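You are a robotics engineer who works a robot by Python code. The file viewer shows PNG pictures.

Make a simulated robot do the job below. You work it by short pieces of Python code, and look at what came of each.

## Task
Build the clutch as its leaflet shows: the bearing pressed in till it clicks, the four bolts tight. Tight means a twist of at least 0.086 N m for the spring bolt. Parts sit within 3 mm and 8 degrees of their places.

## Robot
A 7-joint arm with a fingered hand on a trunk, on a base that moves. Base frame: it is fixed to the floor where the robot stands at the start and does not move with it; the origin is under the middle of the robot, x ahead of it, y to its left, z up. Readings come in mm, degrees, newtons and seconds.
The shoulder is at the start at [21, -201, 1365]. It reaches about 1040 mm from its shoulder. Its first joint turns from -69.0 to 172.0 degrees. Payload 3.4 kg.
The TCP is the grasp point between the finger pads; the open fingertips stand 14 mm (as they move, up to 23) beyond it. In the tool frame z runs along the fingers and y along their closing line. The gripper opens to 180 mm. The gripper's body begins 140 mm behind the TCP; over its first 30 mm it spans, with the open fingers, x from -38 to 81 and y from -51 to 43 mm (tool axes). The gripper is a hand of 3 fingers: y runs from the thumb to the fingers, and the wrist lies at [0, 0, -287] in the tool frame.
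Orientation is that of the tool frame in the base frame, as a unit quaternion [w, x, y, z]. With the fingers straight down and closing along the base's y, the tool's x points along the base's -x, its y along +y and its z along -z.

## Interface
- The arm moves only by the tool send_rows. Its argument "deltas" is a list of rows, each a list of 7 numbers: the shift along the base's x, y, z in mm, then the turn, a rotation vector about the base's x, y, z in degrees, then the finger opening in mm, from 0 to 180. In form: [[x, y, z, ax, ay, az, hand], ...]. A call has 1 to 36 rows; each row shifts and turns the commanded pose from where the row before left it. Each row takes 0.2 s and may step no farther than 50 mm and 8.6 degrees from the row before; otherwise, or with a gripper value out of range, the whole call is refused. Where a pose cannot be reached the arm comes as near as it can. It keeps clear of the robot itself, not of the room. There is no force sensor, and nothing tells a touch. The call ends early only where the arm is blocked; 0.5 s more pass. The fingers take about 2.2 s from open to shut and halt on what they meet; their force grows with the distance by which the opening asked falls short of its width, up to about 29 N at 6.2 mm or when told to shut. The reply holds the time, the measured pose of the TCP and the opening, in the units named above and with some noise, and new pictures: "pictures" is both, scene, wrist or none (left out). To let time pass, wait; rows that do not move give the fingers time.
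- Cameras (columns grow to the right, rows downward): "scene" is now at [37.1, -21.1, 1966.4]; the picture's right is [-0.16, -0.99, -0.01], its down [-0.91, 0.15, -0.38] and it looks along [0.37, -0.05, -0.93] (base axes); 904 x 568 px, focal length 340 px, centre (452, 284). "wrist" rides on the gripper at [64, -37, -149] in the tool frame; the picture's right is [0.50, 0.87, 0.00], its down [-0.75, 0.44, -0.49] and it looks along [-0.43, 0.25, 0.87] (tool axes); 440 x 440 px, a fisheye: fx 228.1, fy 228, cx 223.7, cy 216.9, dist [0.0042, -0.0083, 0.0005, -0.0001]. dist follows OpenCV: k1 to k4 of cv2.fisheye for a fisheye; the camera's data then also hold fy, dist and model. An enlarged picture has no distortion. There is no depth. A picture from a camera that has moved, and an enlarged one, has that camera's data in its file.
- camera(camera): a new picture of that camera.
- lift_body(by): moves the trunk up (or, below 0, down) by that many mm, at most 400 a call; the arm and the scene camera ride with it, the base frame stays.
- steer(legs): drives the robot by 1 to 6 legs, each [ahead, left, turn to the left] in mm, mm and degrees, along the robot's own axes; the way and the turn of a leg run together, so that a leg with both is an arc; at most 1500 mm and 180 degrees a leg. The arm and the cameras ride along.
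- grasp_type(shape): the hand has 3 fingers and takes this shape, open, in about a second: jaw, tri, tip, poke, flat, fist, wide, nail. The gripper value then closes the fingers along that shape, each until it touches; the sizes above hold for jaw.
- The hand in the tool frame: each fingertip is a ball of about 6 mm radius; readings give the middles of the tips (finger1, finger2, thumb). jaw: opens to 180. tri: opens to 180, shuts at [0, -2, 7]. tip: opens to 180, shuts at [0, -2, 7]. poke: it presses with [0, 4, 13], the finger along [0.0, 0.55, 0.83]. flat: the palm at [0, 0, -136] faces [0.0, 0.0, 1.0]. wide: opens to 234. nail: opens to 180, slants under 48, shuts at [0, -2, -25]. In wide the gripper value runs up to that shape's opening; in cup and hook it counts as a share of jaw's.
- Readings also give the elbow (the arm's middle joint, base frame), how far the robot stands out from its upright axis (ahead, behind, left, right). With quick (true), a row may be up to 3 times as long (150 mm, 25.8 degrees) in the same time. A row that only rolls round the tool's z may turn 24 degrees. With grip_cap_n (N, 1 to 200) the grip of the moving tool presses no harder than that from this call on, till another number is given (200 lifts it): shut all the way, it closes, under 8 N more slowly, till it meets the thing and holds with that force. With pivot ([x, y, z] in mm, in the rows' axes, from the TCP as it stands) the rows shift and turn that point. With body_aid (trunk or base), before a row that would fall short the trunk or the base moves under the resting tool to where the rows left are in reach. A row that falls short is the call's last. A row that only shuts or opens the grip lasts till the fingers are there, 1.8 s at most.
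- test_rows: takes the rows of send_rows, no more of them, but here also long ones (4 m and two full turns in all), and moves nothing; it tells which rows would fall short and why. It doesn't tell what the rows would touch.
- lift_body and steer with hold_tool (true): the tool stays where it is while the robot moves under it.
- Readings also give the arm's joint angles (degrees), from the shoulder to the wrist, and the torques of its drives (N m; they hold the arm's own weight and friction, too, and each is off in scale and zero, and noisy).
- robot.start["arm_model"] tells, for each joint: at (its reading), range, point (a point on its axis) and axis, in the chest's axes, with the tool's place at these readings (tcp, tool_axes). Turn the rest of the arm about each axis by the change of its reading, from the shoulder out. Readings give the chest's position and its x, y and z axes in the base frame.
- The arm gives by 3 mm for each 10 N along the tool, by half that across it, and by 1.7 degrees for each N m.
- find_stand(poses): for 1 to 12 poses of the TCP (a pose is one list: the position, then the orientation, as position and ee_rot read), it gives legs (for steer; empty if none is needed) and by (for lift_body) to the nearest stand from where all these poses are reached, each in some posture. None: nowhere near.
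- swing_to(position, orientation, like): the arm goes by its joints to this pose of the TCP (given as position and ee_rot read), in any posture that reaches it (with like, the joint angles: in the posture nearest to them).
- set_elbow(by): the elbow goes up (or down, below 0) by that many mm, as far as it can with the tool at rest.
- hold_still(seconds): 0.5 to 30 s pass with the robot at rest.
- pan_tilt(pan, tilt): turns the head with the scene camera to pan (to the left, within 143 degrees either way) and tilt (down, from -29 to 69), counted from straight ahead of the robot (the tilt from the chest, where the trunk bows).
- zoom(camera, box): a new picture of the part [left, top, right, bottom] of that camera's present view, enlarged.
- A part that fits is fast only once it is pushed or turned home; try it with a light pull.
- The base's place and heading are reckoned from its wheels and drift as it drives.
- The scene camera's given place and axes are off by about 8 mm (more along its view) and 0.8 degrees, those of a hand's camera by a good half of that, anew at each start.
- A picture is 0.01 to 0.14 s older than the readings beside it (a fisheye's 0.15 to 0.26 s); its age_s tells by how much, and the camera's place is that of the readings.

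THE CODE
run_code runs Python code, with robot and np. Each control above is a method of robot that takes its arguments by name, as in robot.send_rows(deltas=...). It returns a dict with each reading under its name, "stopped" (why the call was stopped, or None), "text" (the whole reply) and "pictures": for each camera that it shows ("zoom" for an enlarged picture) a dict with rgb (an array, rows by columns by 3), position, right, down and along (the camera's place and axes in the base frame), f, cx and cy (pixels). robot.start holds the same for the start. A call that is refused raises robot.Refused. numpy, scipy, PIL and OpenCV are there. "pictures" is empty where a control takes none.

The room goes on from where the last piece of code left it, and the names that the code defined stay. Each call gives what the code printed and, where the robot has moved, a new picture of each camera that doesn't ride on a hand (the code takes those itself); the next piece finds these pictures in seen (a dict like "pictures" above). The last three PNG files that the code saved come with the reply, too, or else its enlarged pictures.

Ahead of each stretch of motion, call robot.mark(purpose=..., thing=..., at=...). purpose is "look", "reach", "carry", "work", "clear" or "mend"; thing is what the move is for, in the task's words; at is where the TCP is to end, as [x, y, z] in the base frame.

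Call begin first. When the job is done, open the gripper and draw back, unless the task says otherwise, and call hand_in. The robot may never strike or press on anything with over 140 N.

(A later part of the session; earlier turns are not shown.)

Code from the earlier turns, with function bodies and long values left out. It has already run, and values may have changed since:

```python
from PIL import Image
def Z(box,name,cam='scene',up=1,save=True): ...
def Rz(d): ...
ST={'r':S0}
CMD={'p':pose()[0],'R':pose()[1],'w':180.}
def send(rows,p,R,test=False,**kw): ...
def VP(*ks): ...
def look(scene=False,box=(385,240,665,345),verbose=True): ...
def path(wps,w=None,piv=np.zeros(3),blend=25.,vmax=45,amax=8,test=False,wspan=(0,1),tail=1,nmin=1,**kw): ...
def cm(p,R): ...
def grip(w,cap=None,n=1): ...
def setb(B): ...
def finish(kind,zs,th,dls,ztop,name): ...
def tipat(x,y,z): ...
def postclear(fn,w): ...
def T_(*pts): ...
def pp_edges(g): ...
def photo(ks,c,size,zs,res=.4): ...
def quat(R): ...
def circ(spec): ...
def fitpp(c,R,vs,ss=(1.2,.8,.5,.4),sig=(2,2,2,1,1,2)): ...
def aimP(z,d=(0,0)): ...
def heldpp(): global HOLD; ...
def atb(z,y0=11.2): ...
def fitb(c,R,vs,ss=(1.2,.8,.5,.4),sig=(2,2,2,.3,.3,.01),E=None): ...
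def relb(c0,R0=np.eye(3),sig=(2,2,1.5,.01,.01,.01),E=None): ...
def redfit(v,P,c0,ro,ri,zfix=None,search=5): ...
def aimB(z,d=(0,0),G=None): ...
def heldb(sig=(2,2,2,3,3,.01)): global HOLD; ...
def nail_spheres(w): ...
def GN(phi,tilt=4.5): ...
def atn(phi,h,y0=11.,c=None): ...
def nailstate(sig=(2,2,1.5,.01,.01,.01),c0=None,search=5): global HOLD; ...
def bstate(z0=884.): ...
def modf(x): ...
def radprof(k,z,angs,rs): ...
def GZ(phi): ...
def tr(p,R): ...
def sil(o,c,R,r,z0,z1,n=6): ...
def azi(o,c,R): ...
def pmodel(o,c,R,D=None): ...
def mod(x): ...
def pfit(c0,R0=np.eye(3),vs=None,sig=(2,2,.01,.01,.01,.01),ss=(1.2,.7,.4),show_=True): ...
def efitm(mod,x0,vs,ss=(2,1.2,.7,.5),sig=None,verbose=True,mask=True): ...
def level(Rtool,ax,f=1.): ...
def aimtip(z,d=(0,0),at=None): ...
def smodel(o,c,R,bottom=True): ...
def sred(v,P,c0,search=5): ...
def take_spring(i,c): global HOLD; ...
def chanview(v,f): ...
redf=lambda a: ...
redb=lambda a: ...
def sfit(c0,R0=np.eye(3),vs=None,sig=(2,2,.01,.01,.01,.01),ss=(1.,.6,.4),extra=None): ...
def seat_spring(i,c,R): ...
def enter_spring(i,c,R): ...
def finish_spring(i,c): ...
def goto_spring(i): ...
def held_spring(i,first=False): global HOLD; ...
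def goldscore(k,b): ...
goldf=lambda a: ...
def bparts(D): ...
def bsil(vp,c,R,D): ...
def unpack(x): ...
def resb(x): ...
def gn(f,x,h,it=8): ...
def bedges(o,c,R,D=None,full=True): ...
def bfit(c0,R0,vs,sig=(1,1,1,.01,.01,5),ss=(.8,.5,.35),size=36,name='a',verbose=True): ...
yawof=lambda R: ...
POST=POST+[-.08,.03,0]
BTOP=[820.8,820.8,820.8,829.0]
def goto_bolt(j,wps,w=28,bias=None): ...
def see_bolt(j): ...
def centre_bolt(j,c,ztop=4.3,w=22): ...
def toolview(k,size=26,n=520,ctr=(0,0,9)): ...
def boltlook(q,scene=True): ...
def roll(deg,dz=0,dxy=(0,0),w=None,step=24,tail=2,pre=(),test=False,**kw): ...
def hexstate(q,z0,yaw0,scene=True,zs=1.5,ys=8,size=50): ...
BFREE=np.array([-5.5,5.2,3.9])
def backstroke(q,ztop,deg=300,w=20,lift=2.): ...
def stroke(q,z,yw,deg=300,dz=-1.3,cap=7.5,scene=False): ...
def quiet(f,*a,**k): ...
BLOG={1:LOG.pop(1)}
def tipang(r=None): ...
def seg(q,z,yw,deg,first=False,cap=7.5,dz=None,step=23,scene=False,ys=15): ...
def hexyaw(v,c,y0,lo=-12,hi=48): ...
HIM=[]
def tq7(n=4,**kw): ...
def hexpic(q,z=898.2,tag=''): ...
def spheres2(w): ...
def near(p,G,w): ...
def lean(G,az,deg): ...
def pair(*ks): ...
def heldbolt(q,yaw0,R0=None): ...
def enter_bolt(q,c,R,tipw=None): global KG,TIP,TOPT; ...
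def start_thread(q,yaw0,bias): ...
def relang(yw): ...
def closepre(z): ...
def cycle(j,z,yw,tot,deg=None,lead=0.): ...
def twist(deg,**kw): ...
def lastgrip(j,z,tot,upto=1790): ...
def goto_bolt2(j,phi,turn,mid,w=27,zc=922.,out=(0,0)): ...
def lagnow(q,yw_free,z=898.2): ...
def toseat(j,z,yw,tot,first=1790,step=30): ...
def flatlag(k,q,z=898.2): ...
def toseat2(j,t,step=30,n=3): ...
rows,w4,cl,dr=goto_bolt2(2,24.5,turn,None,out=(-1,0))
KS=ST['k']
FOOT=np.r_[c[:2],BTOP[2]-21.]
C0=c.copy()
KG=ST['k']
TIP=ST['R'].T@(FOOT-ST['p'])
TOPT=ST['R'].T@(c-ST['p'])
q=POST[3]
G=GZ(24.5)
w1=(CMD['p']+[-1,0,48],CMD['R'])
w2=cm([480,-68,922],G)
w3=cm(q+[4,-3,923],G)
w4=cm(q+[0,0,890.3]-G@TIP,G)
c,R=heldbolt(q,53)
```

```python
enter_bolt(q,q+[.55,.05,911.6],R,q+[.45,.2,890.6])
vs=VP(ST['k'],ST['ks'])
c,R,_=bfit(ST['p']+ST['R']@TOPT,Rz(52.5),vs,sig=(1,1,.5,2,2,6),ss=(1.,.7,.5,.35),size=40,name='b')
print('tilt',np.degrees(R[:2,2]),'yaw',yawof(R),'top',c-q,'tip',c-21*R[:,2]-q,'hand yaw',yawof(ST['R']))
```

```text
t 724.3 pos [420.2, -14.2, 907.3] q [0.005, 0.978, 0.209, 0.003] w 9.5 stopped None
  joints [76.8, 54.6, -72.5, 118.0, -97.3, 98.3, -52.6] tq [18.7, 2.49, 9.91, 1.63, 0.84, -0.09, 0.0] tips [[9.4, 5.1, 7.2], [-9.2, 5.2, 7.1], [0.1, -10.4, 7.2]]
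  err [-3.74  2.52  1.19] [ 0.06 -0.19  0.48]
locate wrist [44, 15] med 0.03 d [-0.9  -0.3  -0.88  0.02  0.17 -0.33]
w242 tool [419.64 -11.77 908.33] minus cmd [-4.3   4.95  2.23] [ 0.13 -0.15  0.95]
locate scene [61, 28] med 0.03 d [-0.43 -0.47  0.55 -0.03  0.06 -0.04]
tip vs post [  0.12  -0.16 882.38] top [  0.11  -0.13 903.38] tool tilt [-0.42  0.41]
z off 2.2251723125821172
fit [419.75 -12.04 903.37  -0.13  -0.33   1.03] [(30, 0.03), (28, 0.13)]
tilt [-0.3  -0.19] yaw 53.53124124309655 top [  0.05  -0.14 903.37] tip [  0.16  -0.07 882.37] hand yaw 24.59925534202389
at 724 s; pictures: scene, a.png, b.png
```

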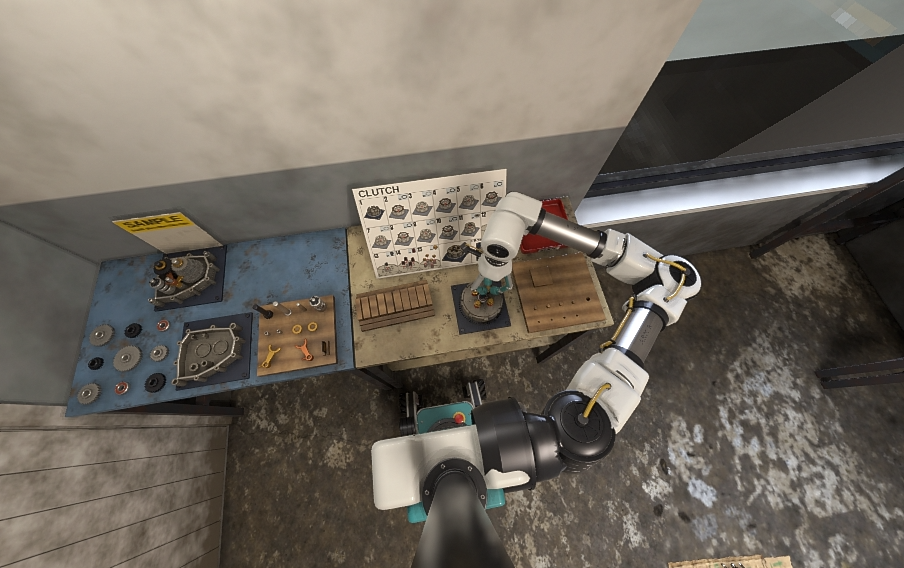

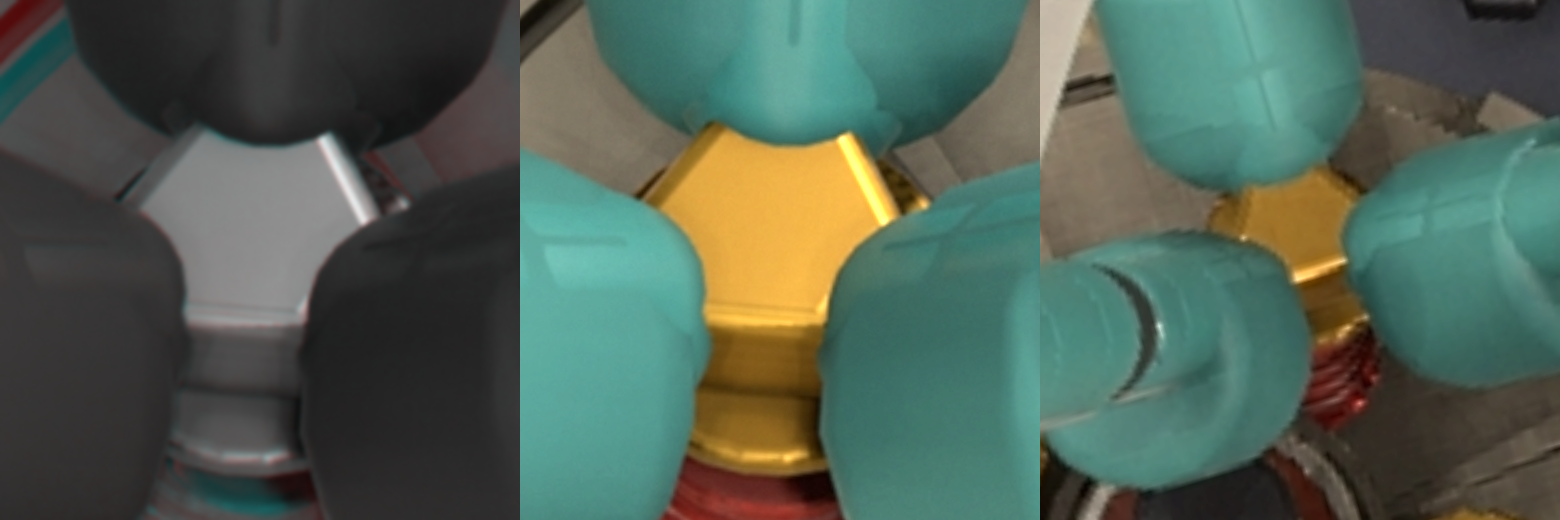

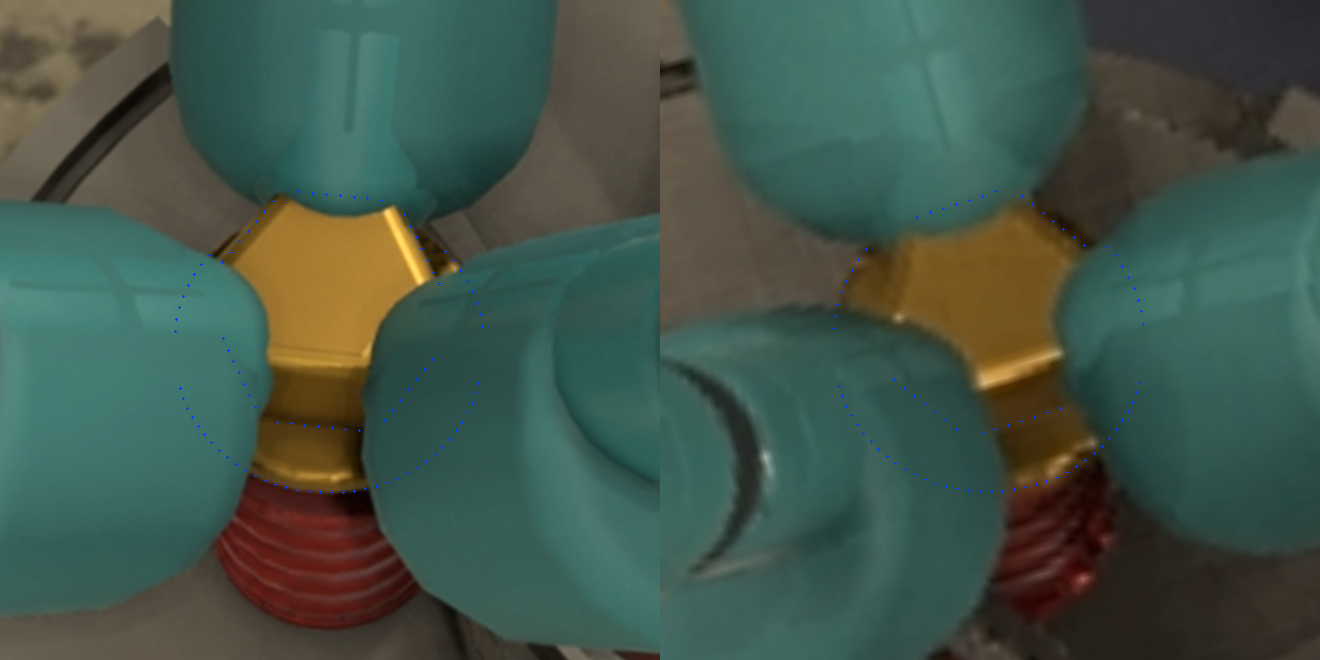

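```python
z,yw,TOT=quiet(start_thread,q,53.5,(-4.7,5.2,3.2));print(TOT,relang(yw),BFREE)
z=903.15-TOT/360
quiet(backstroke,q,z,deg=300-relang(yw))
z,yw=quiet(hexstate,q,z,yw,scene=False,size=60);BLOG[3]=[(TOT,z,yw)];print(z+TOT/360,relang(yw),ST['r']['joint angles'])
```

```text
bolt top [  0.04   0.02 902.72] yaw 52.56210363759554 | tool [ -0.     0.07 907.66] yaw 24.54333954974556 bias [-4.5   5.15  4.62] tilt [ 0.02 -0.06]
lag: push 6.3 N
bolt top [ -0.01   0.04 902.62] yaw -161.61572702005262 | tool [  0.36   0.12 906.83] yaw 169.01979561717442 bias [-4.13  5.19  4.21] tilt [0.54 0.12]
216.2 0.6355226372270408 [-4.5   5.08  2.71]

bolt top [  0.02   0.02 902.39] yaw -160.69021908510345 | tool [  0.14  -0.4  906.86] yaw 107.21328031701387 bias [-4.36  4.68  2.72] tilt [ 0.36 -0.12]
902.990738231312 -2.0965005978827094 [78.9, 55.2, -75.4, 117.3, -95.9, 96.3, -136.2]
at 733 s; pictures: scene, a.png
```

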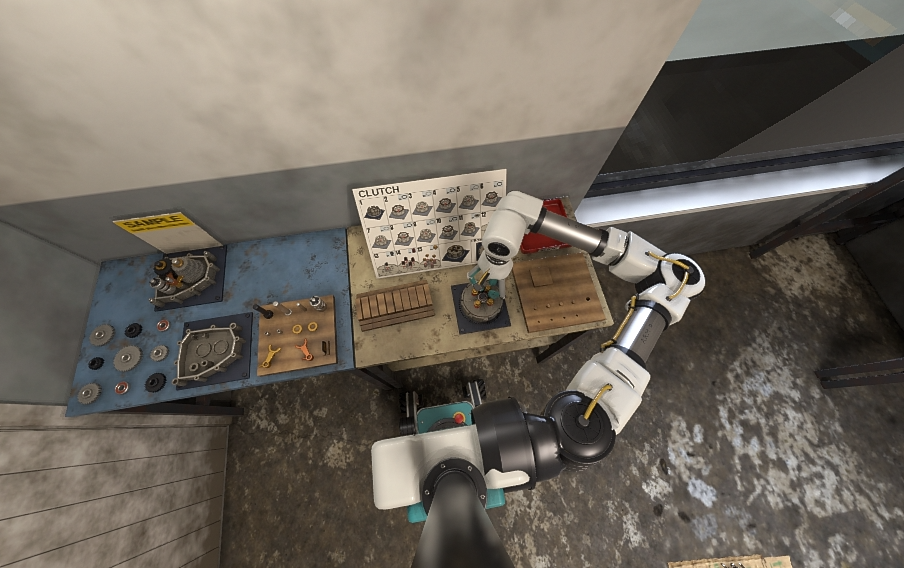

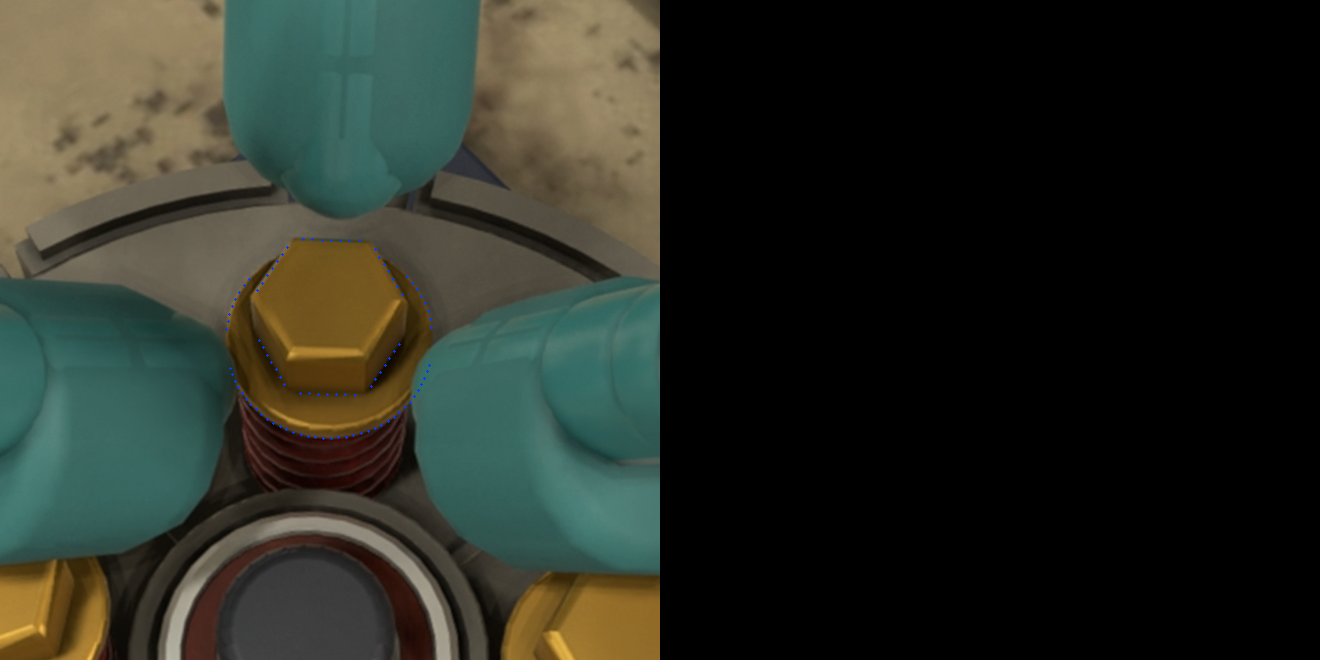

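```python
for n in range(4): z,yw,TOT=quiet(cycle,3,z,yw,TOT)
z,yw,TOT=quiet(cycle,3,z,yw,TOT,deg=300,lead=-60)
print([(a,round(float(b)+a/360,2)) for a,b,c_ in BLOG[3]],ST['r']['joint angles'])
HIM.clear();TOT=lastgrip(3,903.15-TOT/360,TOT,upto=1850);look(False,verbose=False);print('lag',flatlag(ST['k'],q),ST['r']['joint angles'][6],ST['p']-q)
```

```text
bolt top [  0.01   0.   901.57] yaw -98.45786016176582 | tool [  0.52   0.04 906.32] yaw 109.3629262086756 bias [-3.97  5.12  3.18] tilt [ 0.48 -0.02]
lag 2.2 sank 0.82 rel -2.2 j7 -138.3
bolt top [  0.02   0.03 900.74] yaw -38.38042077147388 | tool [  0.18  -0.   905.23] yaw 111.46233822688389 bias [-4.31  5.07  2.91] tilt [ 0.41 -0.04]
lag 0.1 sank 0.83 rel -0.2 j7 -140.4
bolt top [  0.03   0.05 899.92] yaw 23.070029168894926 | tool [ -0.05   0.31 904.15] yaw 111.56307828523478 bias [-4.55  5.39  2.66] tilt [ 0.51 -0.06]
lag 1.5 sank 0.83 rel -1.5 j7 -140.6
bolt top [  0.03   0.03 899.13] yaw 86.18559882537477 | tool [  0.41   0.15 903.23] yaw 113.08397222919317 bias [-4.09  5.22  2.56] tilt [ 0.48 -0.07]
lag 3.1 sank 0.79 rel -3.1 j7 -142.1
bolt top [  0.12   0.03 898.24] yaw 147.7853382005937 | tool [  0.24   0.35 902.31] yaw 56.6537376725587 bias [-4.26  5.43  2.43] tilt [ 0.17 -0.21]
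lag 1.6 sank 0.89 rel -1.1 j7 -85.4
[(216.2, 902.99), (514, 903.0), (814, 903.0), (1112, 903.01), (1409, 903.04), (1708, 902.98)] [77.0, 55.0, -73.6, 117.4, -97.0, 96.9, -85.4]

0.03 [[8.9, 5.0, 6.8], [-8.7, 4.7, 6.9], [0.1, -9.7, 6.4]]
lag -0.15464720421415987 56.6 [  0.29  -0.47 902.46]
at 781 s; pictures: scene, a.png
```

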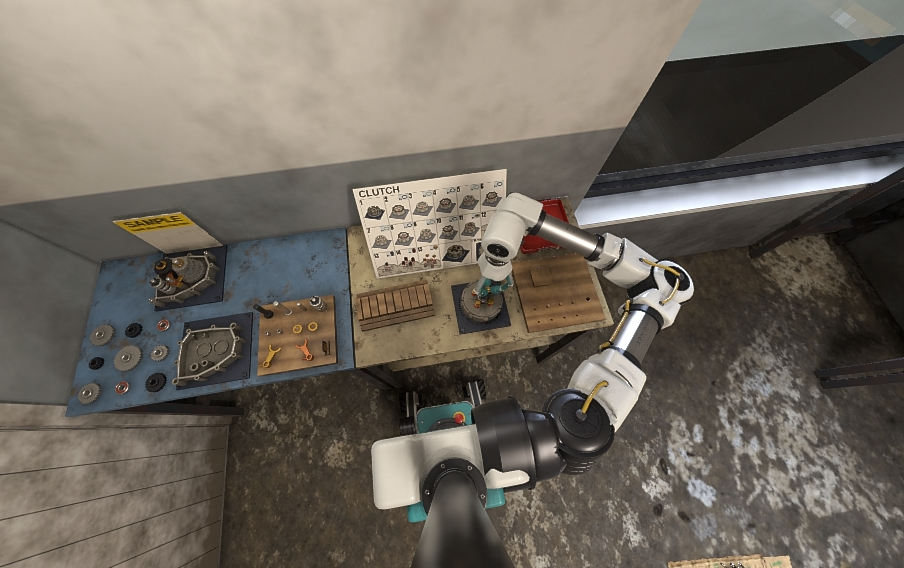

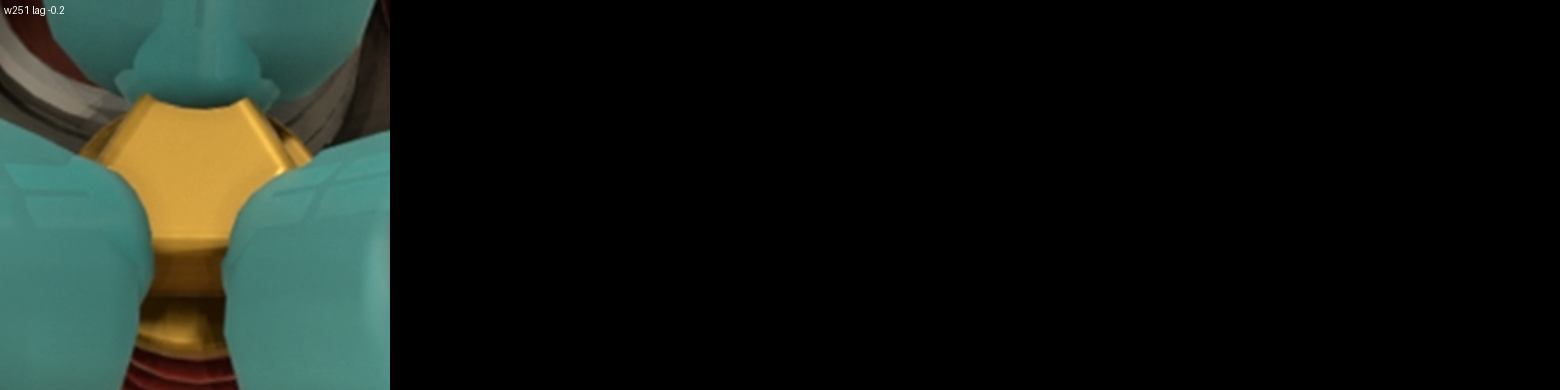

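```python
TOT,lag=toseat2(3,TOT,step=27,n=1)
```

```text
total 1877 lag 4.8 tq7 0.06 [[8.6, 4.6, 5.8], [-9.7, 5.6, 5.8], [0.1, -9.7, 6.4]] tool [  0.07  -0.44 902.14]
at 782 s; pictures: scene, a.png
```

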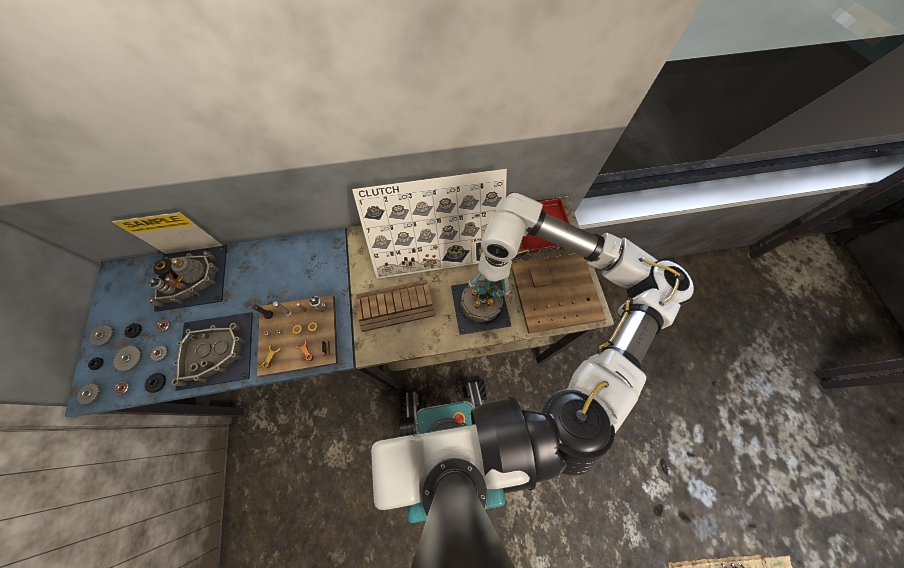

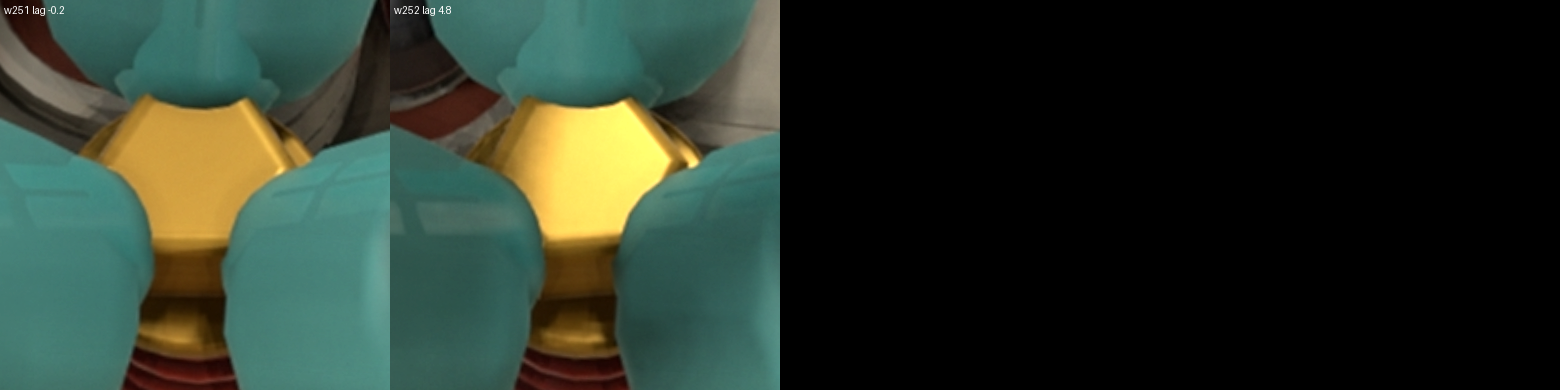

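```python
TOT,lag=toseat2(3,TOT,step=9,n=1)
HIM.clear();quiet(send,[[0,0,0,0,0,0,0]]*6,CMD['p'],CMD['R'],grip_cap_n=200,pictures='none');hexpic(q,tag='full')
T=twist(20,step=8,dz=-.3);hexpic(q,tag='+20')
```

```text
total 1886 lag 6.4 tq7 0.09 [[8.9, 3.7, 6.8], [-9.7, 5.6, 5.8], [0.1, -9.7, 6.4]] tool [  0.27  -0.51 902.21]

tool [  0.56  -0.54 902.09] zb 2.8008792650120995
turned 20 tq7 [0.12, 0.13, 0.1] j7 111.8 tips [[9.2, 4.9, 7.4], [-7.3, 7.2, 6.1], [-0.1, -8.0, 6.2]] w 11.2
tool [  0.63  -0.99 901.99] zb 3.0019903158397483
at 787 s; pictures: scene, a.png
```

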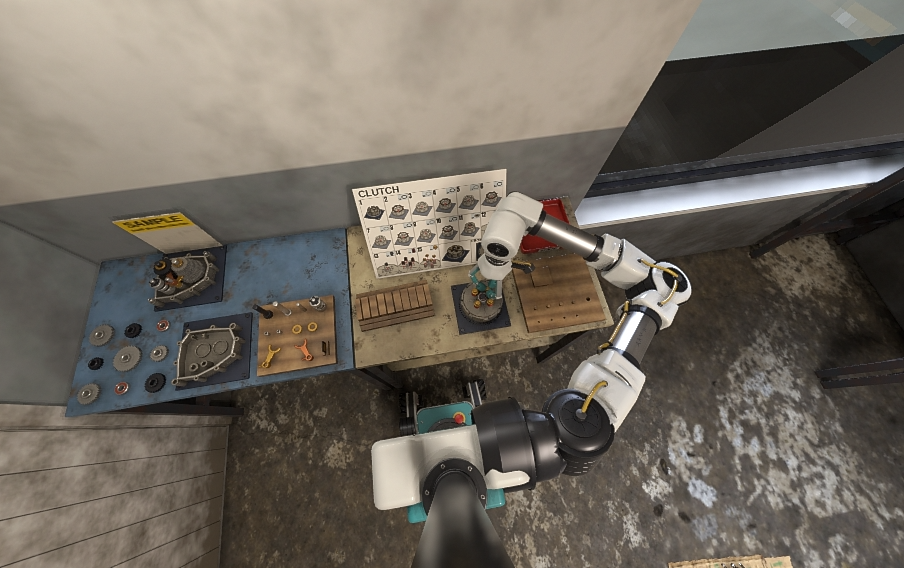

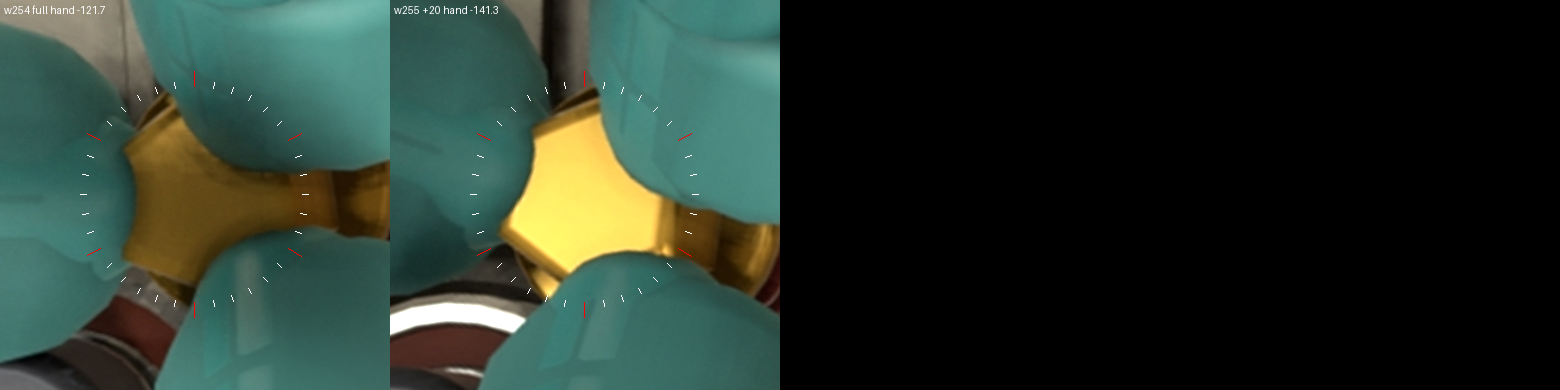

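```python
robot.mark(purpose='work',thing='spring bolt',at=[420.3,-12.9,902.0])
T=twist(14,step=7); hexpic(q,tag='final')
```

```text
turned 14 tq7 [0.18, 0.18, 0.18] j7 125.6 tips [[9.7, 4.9, 6.1], [-7.3, 7.2, 6.1], [-0.1, -8.0, 6.2]] w 11.3
tool [  0.38  -1.28 901.95] zb 2.965994278511289
at 789 s; pictures: scene, a.png
```

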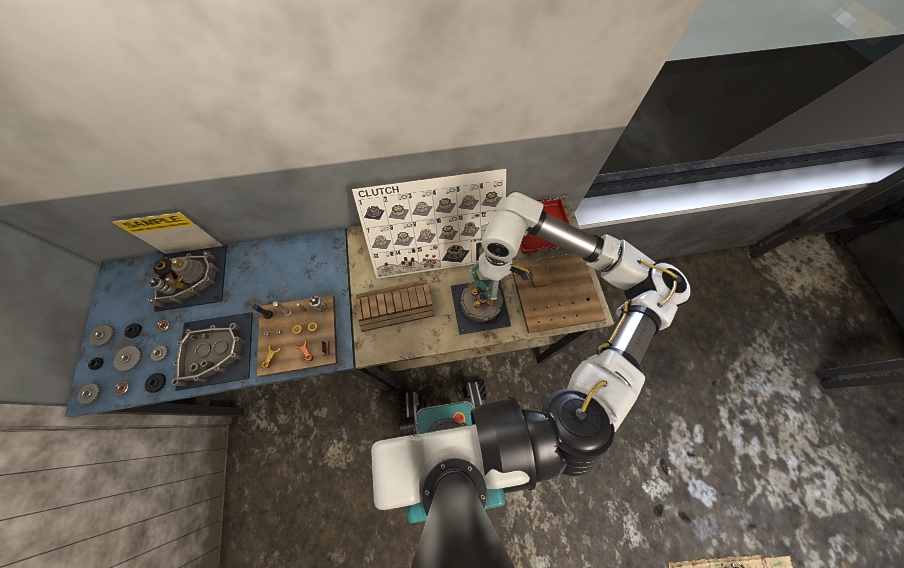

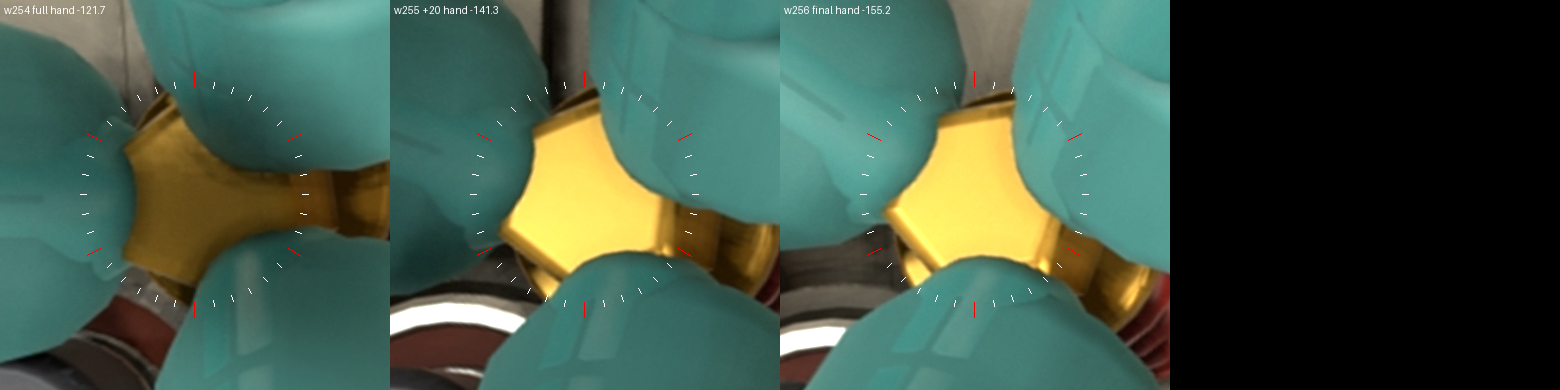

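```python
robot.mark(purpose='clear',thing='spring bolt',at=[420.3,-12.9,902.0])
r=grip(20,7.5)
print(r['joint torques'],r['fingertips'],r['width'])
hexpic(q,tag='released')
```

```text
t 790.1 pos [417.8, -14.6, 899.3] q [-0.002, -0.208, 0.978, -0.001] w 19.7 stopped None
  joints [69.4, 53.3, -64.5, 117.5, -99.9, 102.1, 126.1] tq [17.38, 4.1, 9.38, 2.44, 0.86, -0.11, -0.05] tips [[12.4, 6.7, 7.5], [-12.2, 8.9, 6.3], [-1.0, -11.8, 6.2]]
  err [-6.39  2.37  0.31] [-0.03  0.05  0.43]
[17.38, 4.1, 9.38, 2.44, 0.86, -0.11, -0.05] [[12.4, 6.7, 7.5], [-12.2, 8.9, 6.3], [-1.0, -11.8, 6.2]] 19.7
tool [ -0.61  -0.77 900.94] zb 1.9498198165903204
at 790 s; pictures: scene, a.png
```

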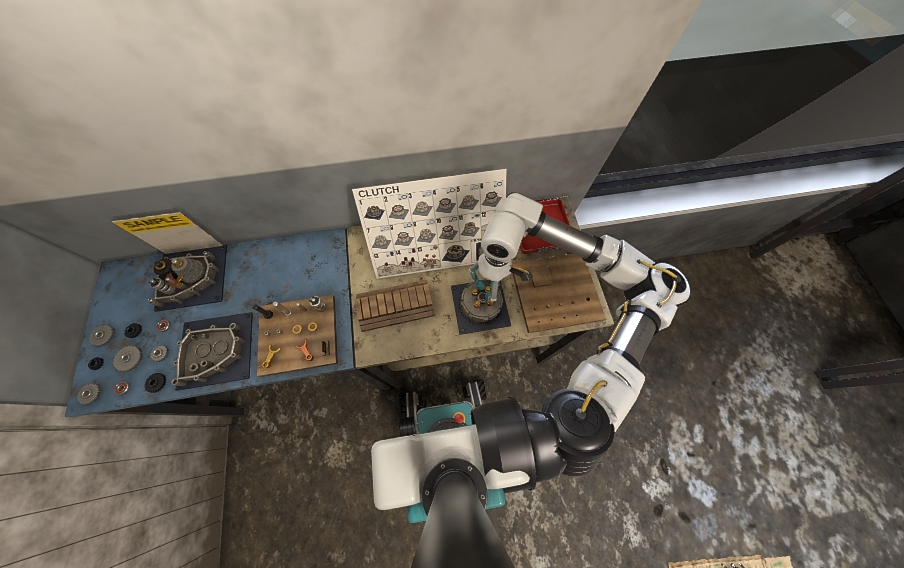

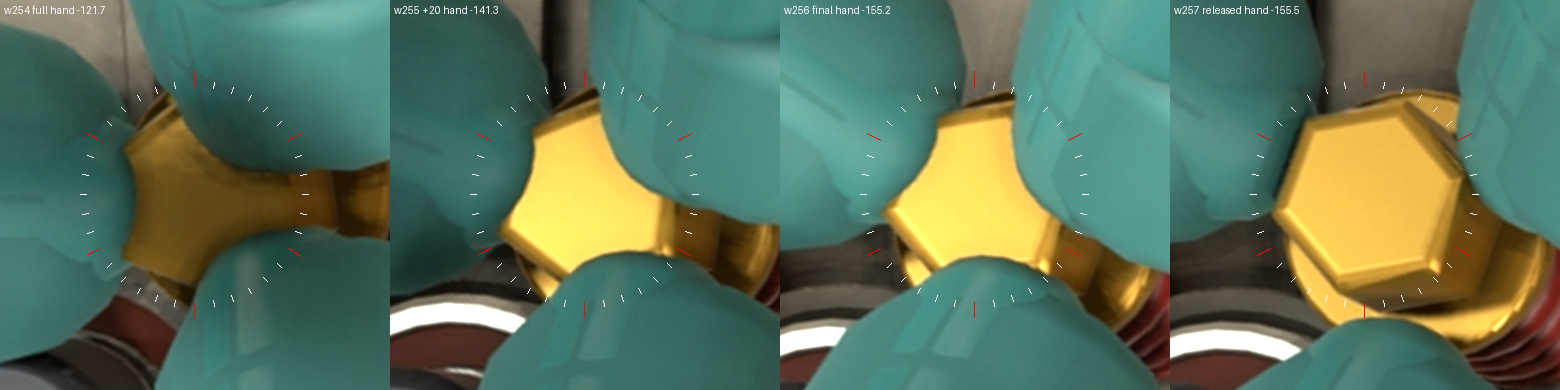

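```python
p0=CMD['p'].copy();R0=CMD['R'].copy()
pe=np.array([368.,-92.,1035.])
wps=[(p0+np.array([0,0,55.]),R0),(pe,R0)]
path(wps,w=60,wspan=(0.35,1),vmax=30,test=True)
```

```text
8 every row is in reach
fingertips at the last pose, as now bent (base frame): [[349.0, -89.0, 1031.0], [371.0, -77.0, 1031.0], [369.0, -101.0, 1032.0]]
at 790 s; pictures: scene
```

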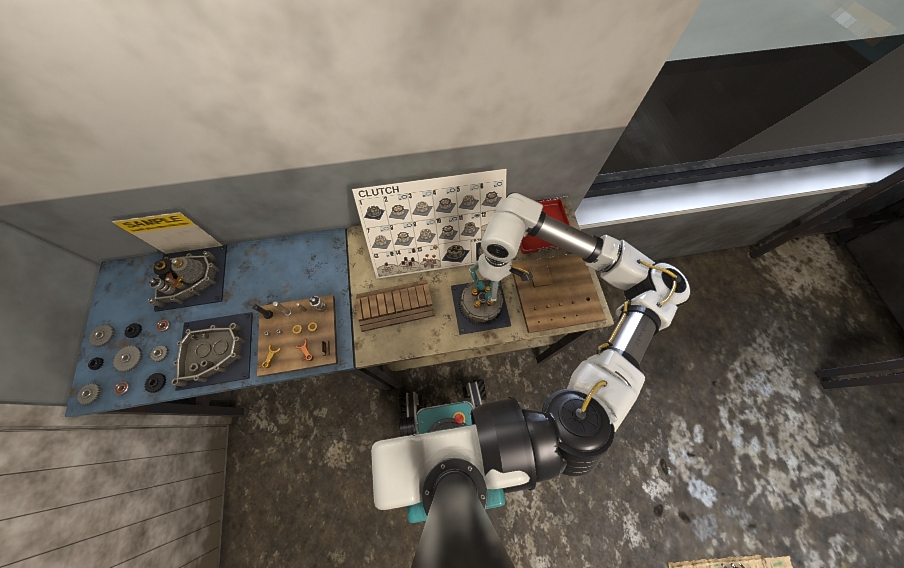

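```python
robot.mark(purpose='clear',thing='clutch',at=[363.5,-87,1037.5])
r=path(wps,w=90,wspan=(0.35,1),vmax=30,tail=1)
print(r['joint torques'])
Z([450,265,530,335],'a')
w=robot.zoom(camera='wrist',box=[120,110,330,320])
Image.fromarray(w['pictures']['zoom']['rgb']).save('b.png')
```

```text
t 792.2 pos [364.1, -89.0, 1038.3] q [-0.002, -0.209, 0.978, -0.001] w 89.1 stopped None
  joints [85.8, 67.4, -61.6, 123.8, -80.3, 109.8, 123.4] tq [14.64, 1.49, 8.31, -0.65, 0.88, 0.04, 0.0] tips [[44.3, 25.2, 7.1], [-43.6, 24.2, 7.4], [-0.1, -50.5, 7.6]]
  err [-3.9  3.   3.3] [-0.03  0.05  0.55]
[14.64, 1.49, 8.31, -0.65, 0.88, 0.04, 0.0]
at 792 s; pictures: scene, a.png, b.png
```

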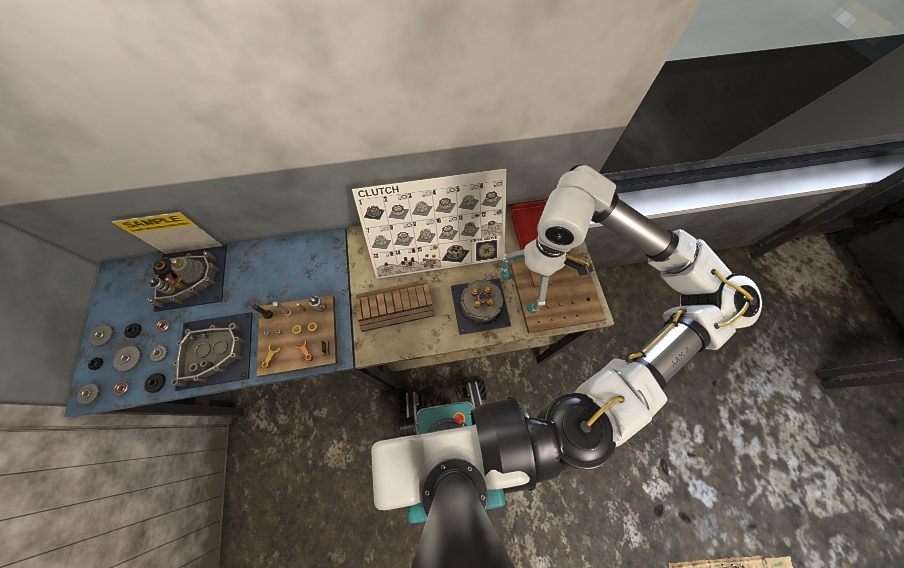

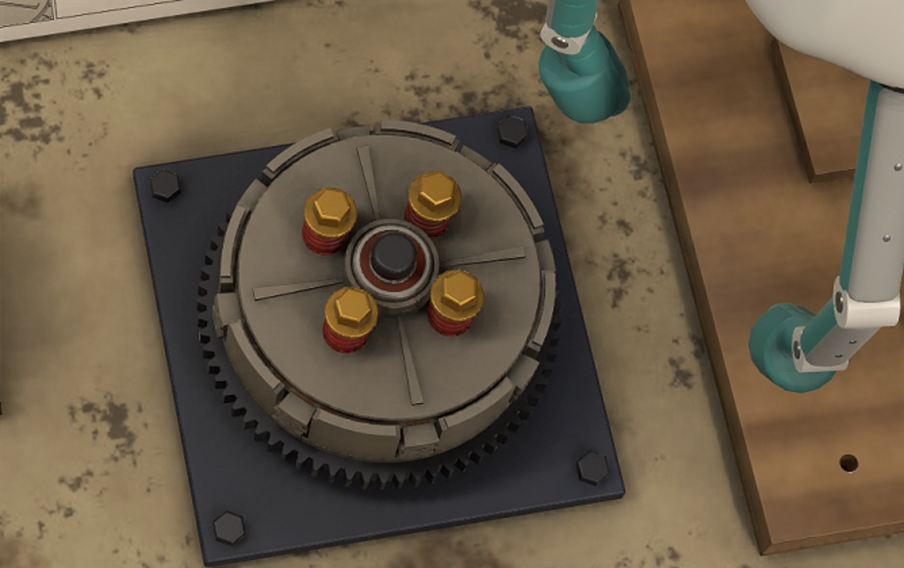

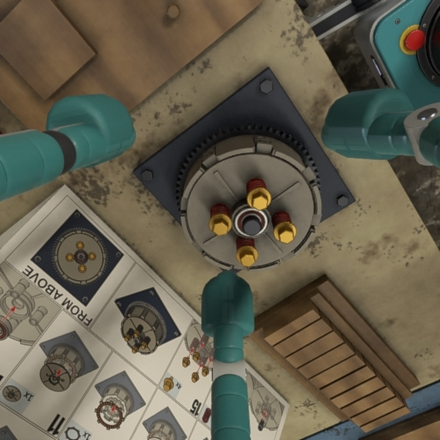

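```python
Z([345,160,520,285],'a')
w=robot.zoom(camera='wrist',box=[198,180,278,260])
Image.fromarray(w['pictures']['zoom']['rgb']).resize((880,880),Image.LANCZOS).save('b.png')
Z([340,190,620,370],'c')
```

```text
at 792 s; pictures: a.png, b.png, c.png
```

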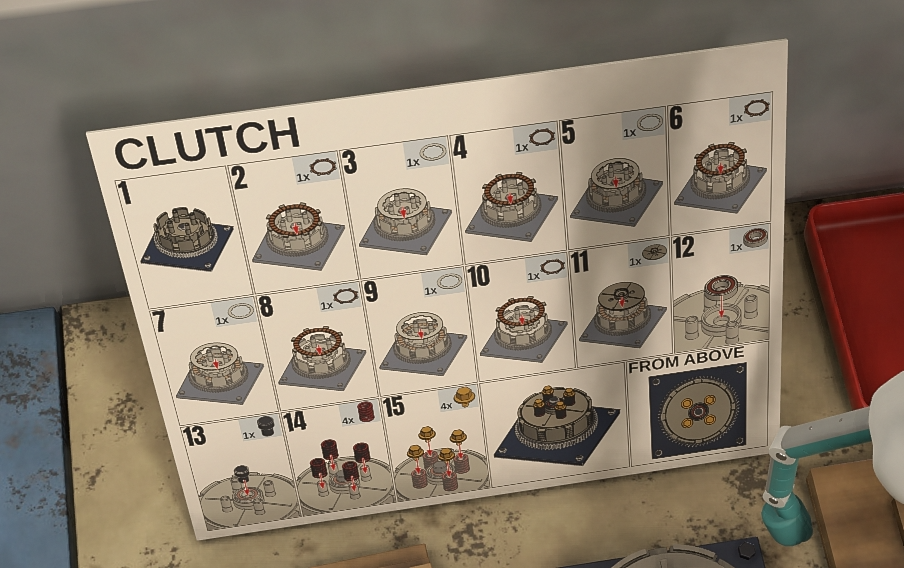

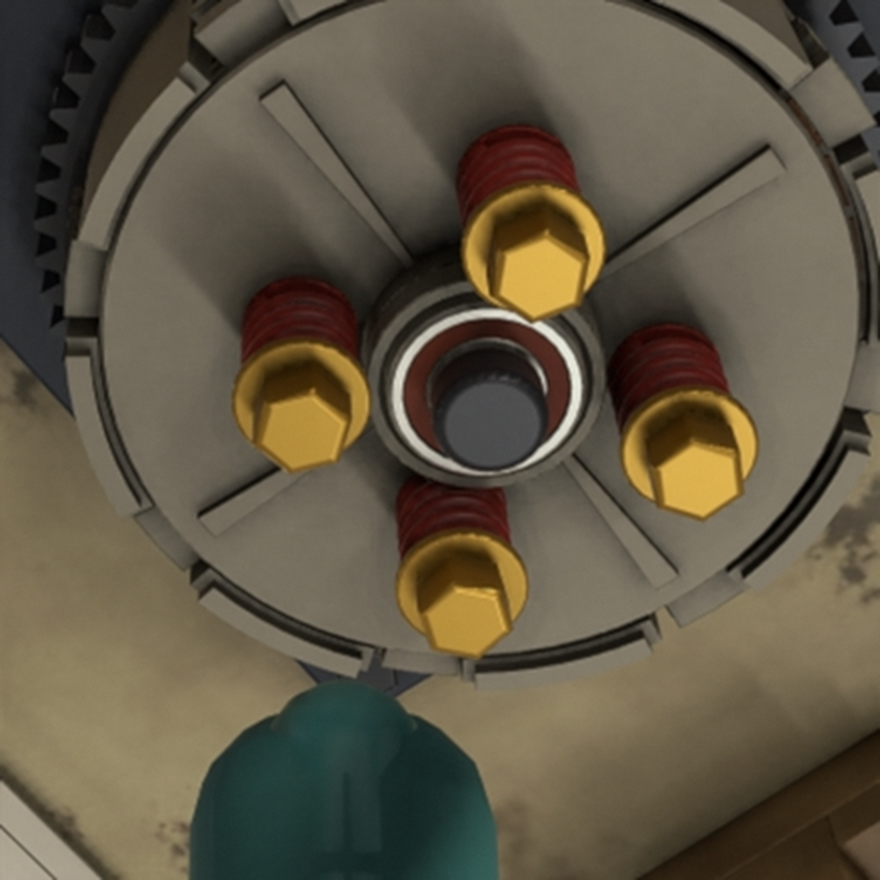

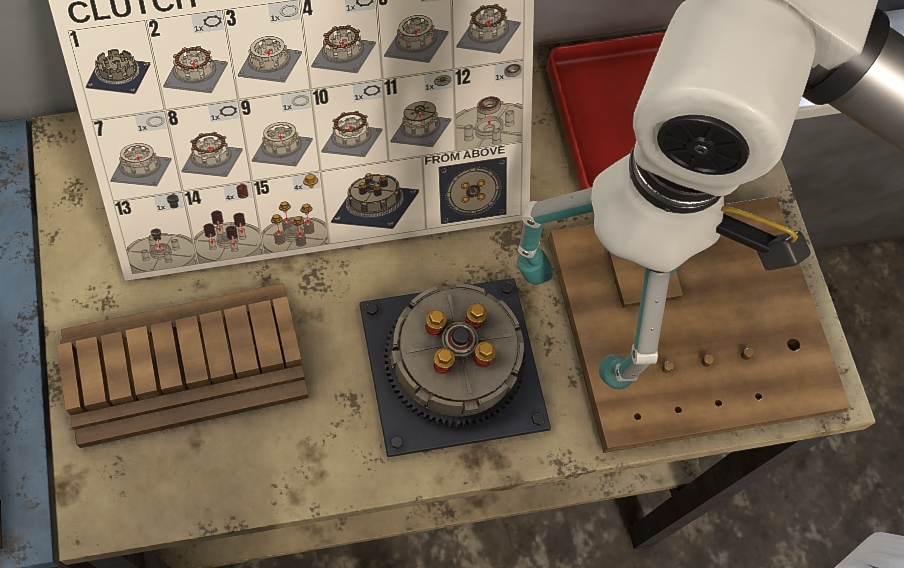

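Request:
hand_in()

```text
Handed in.
```

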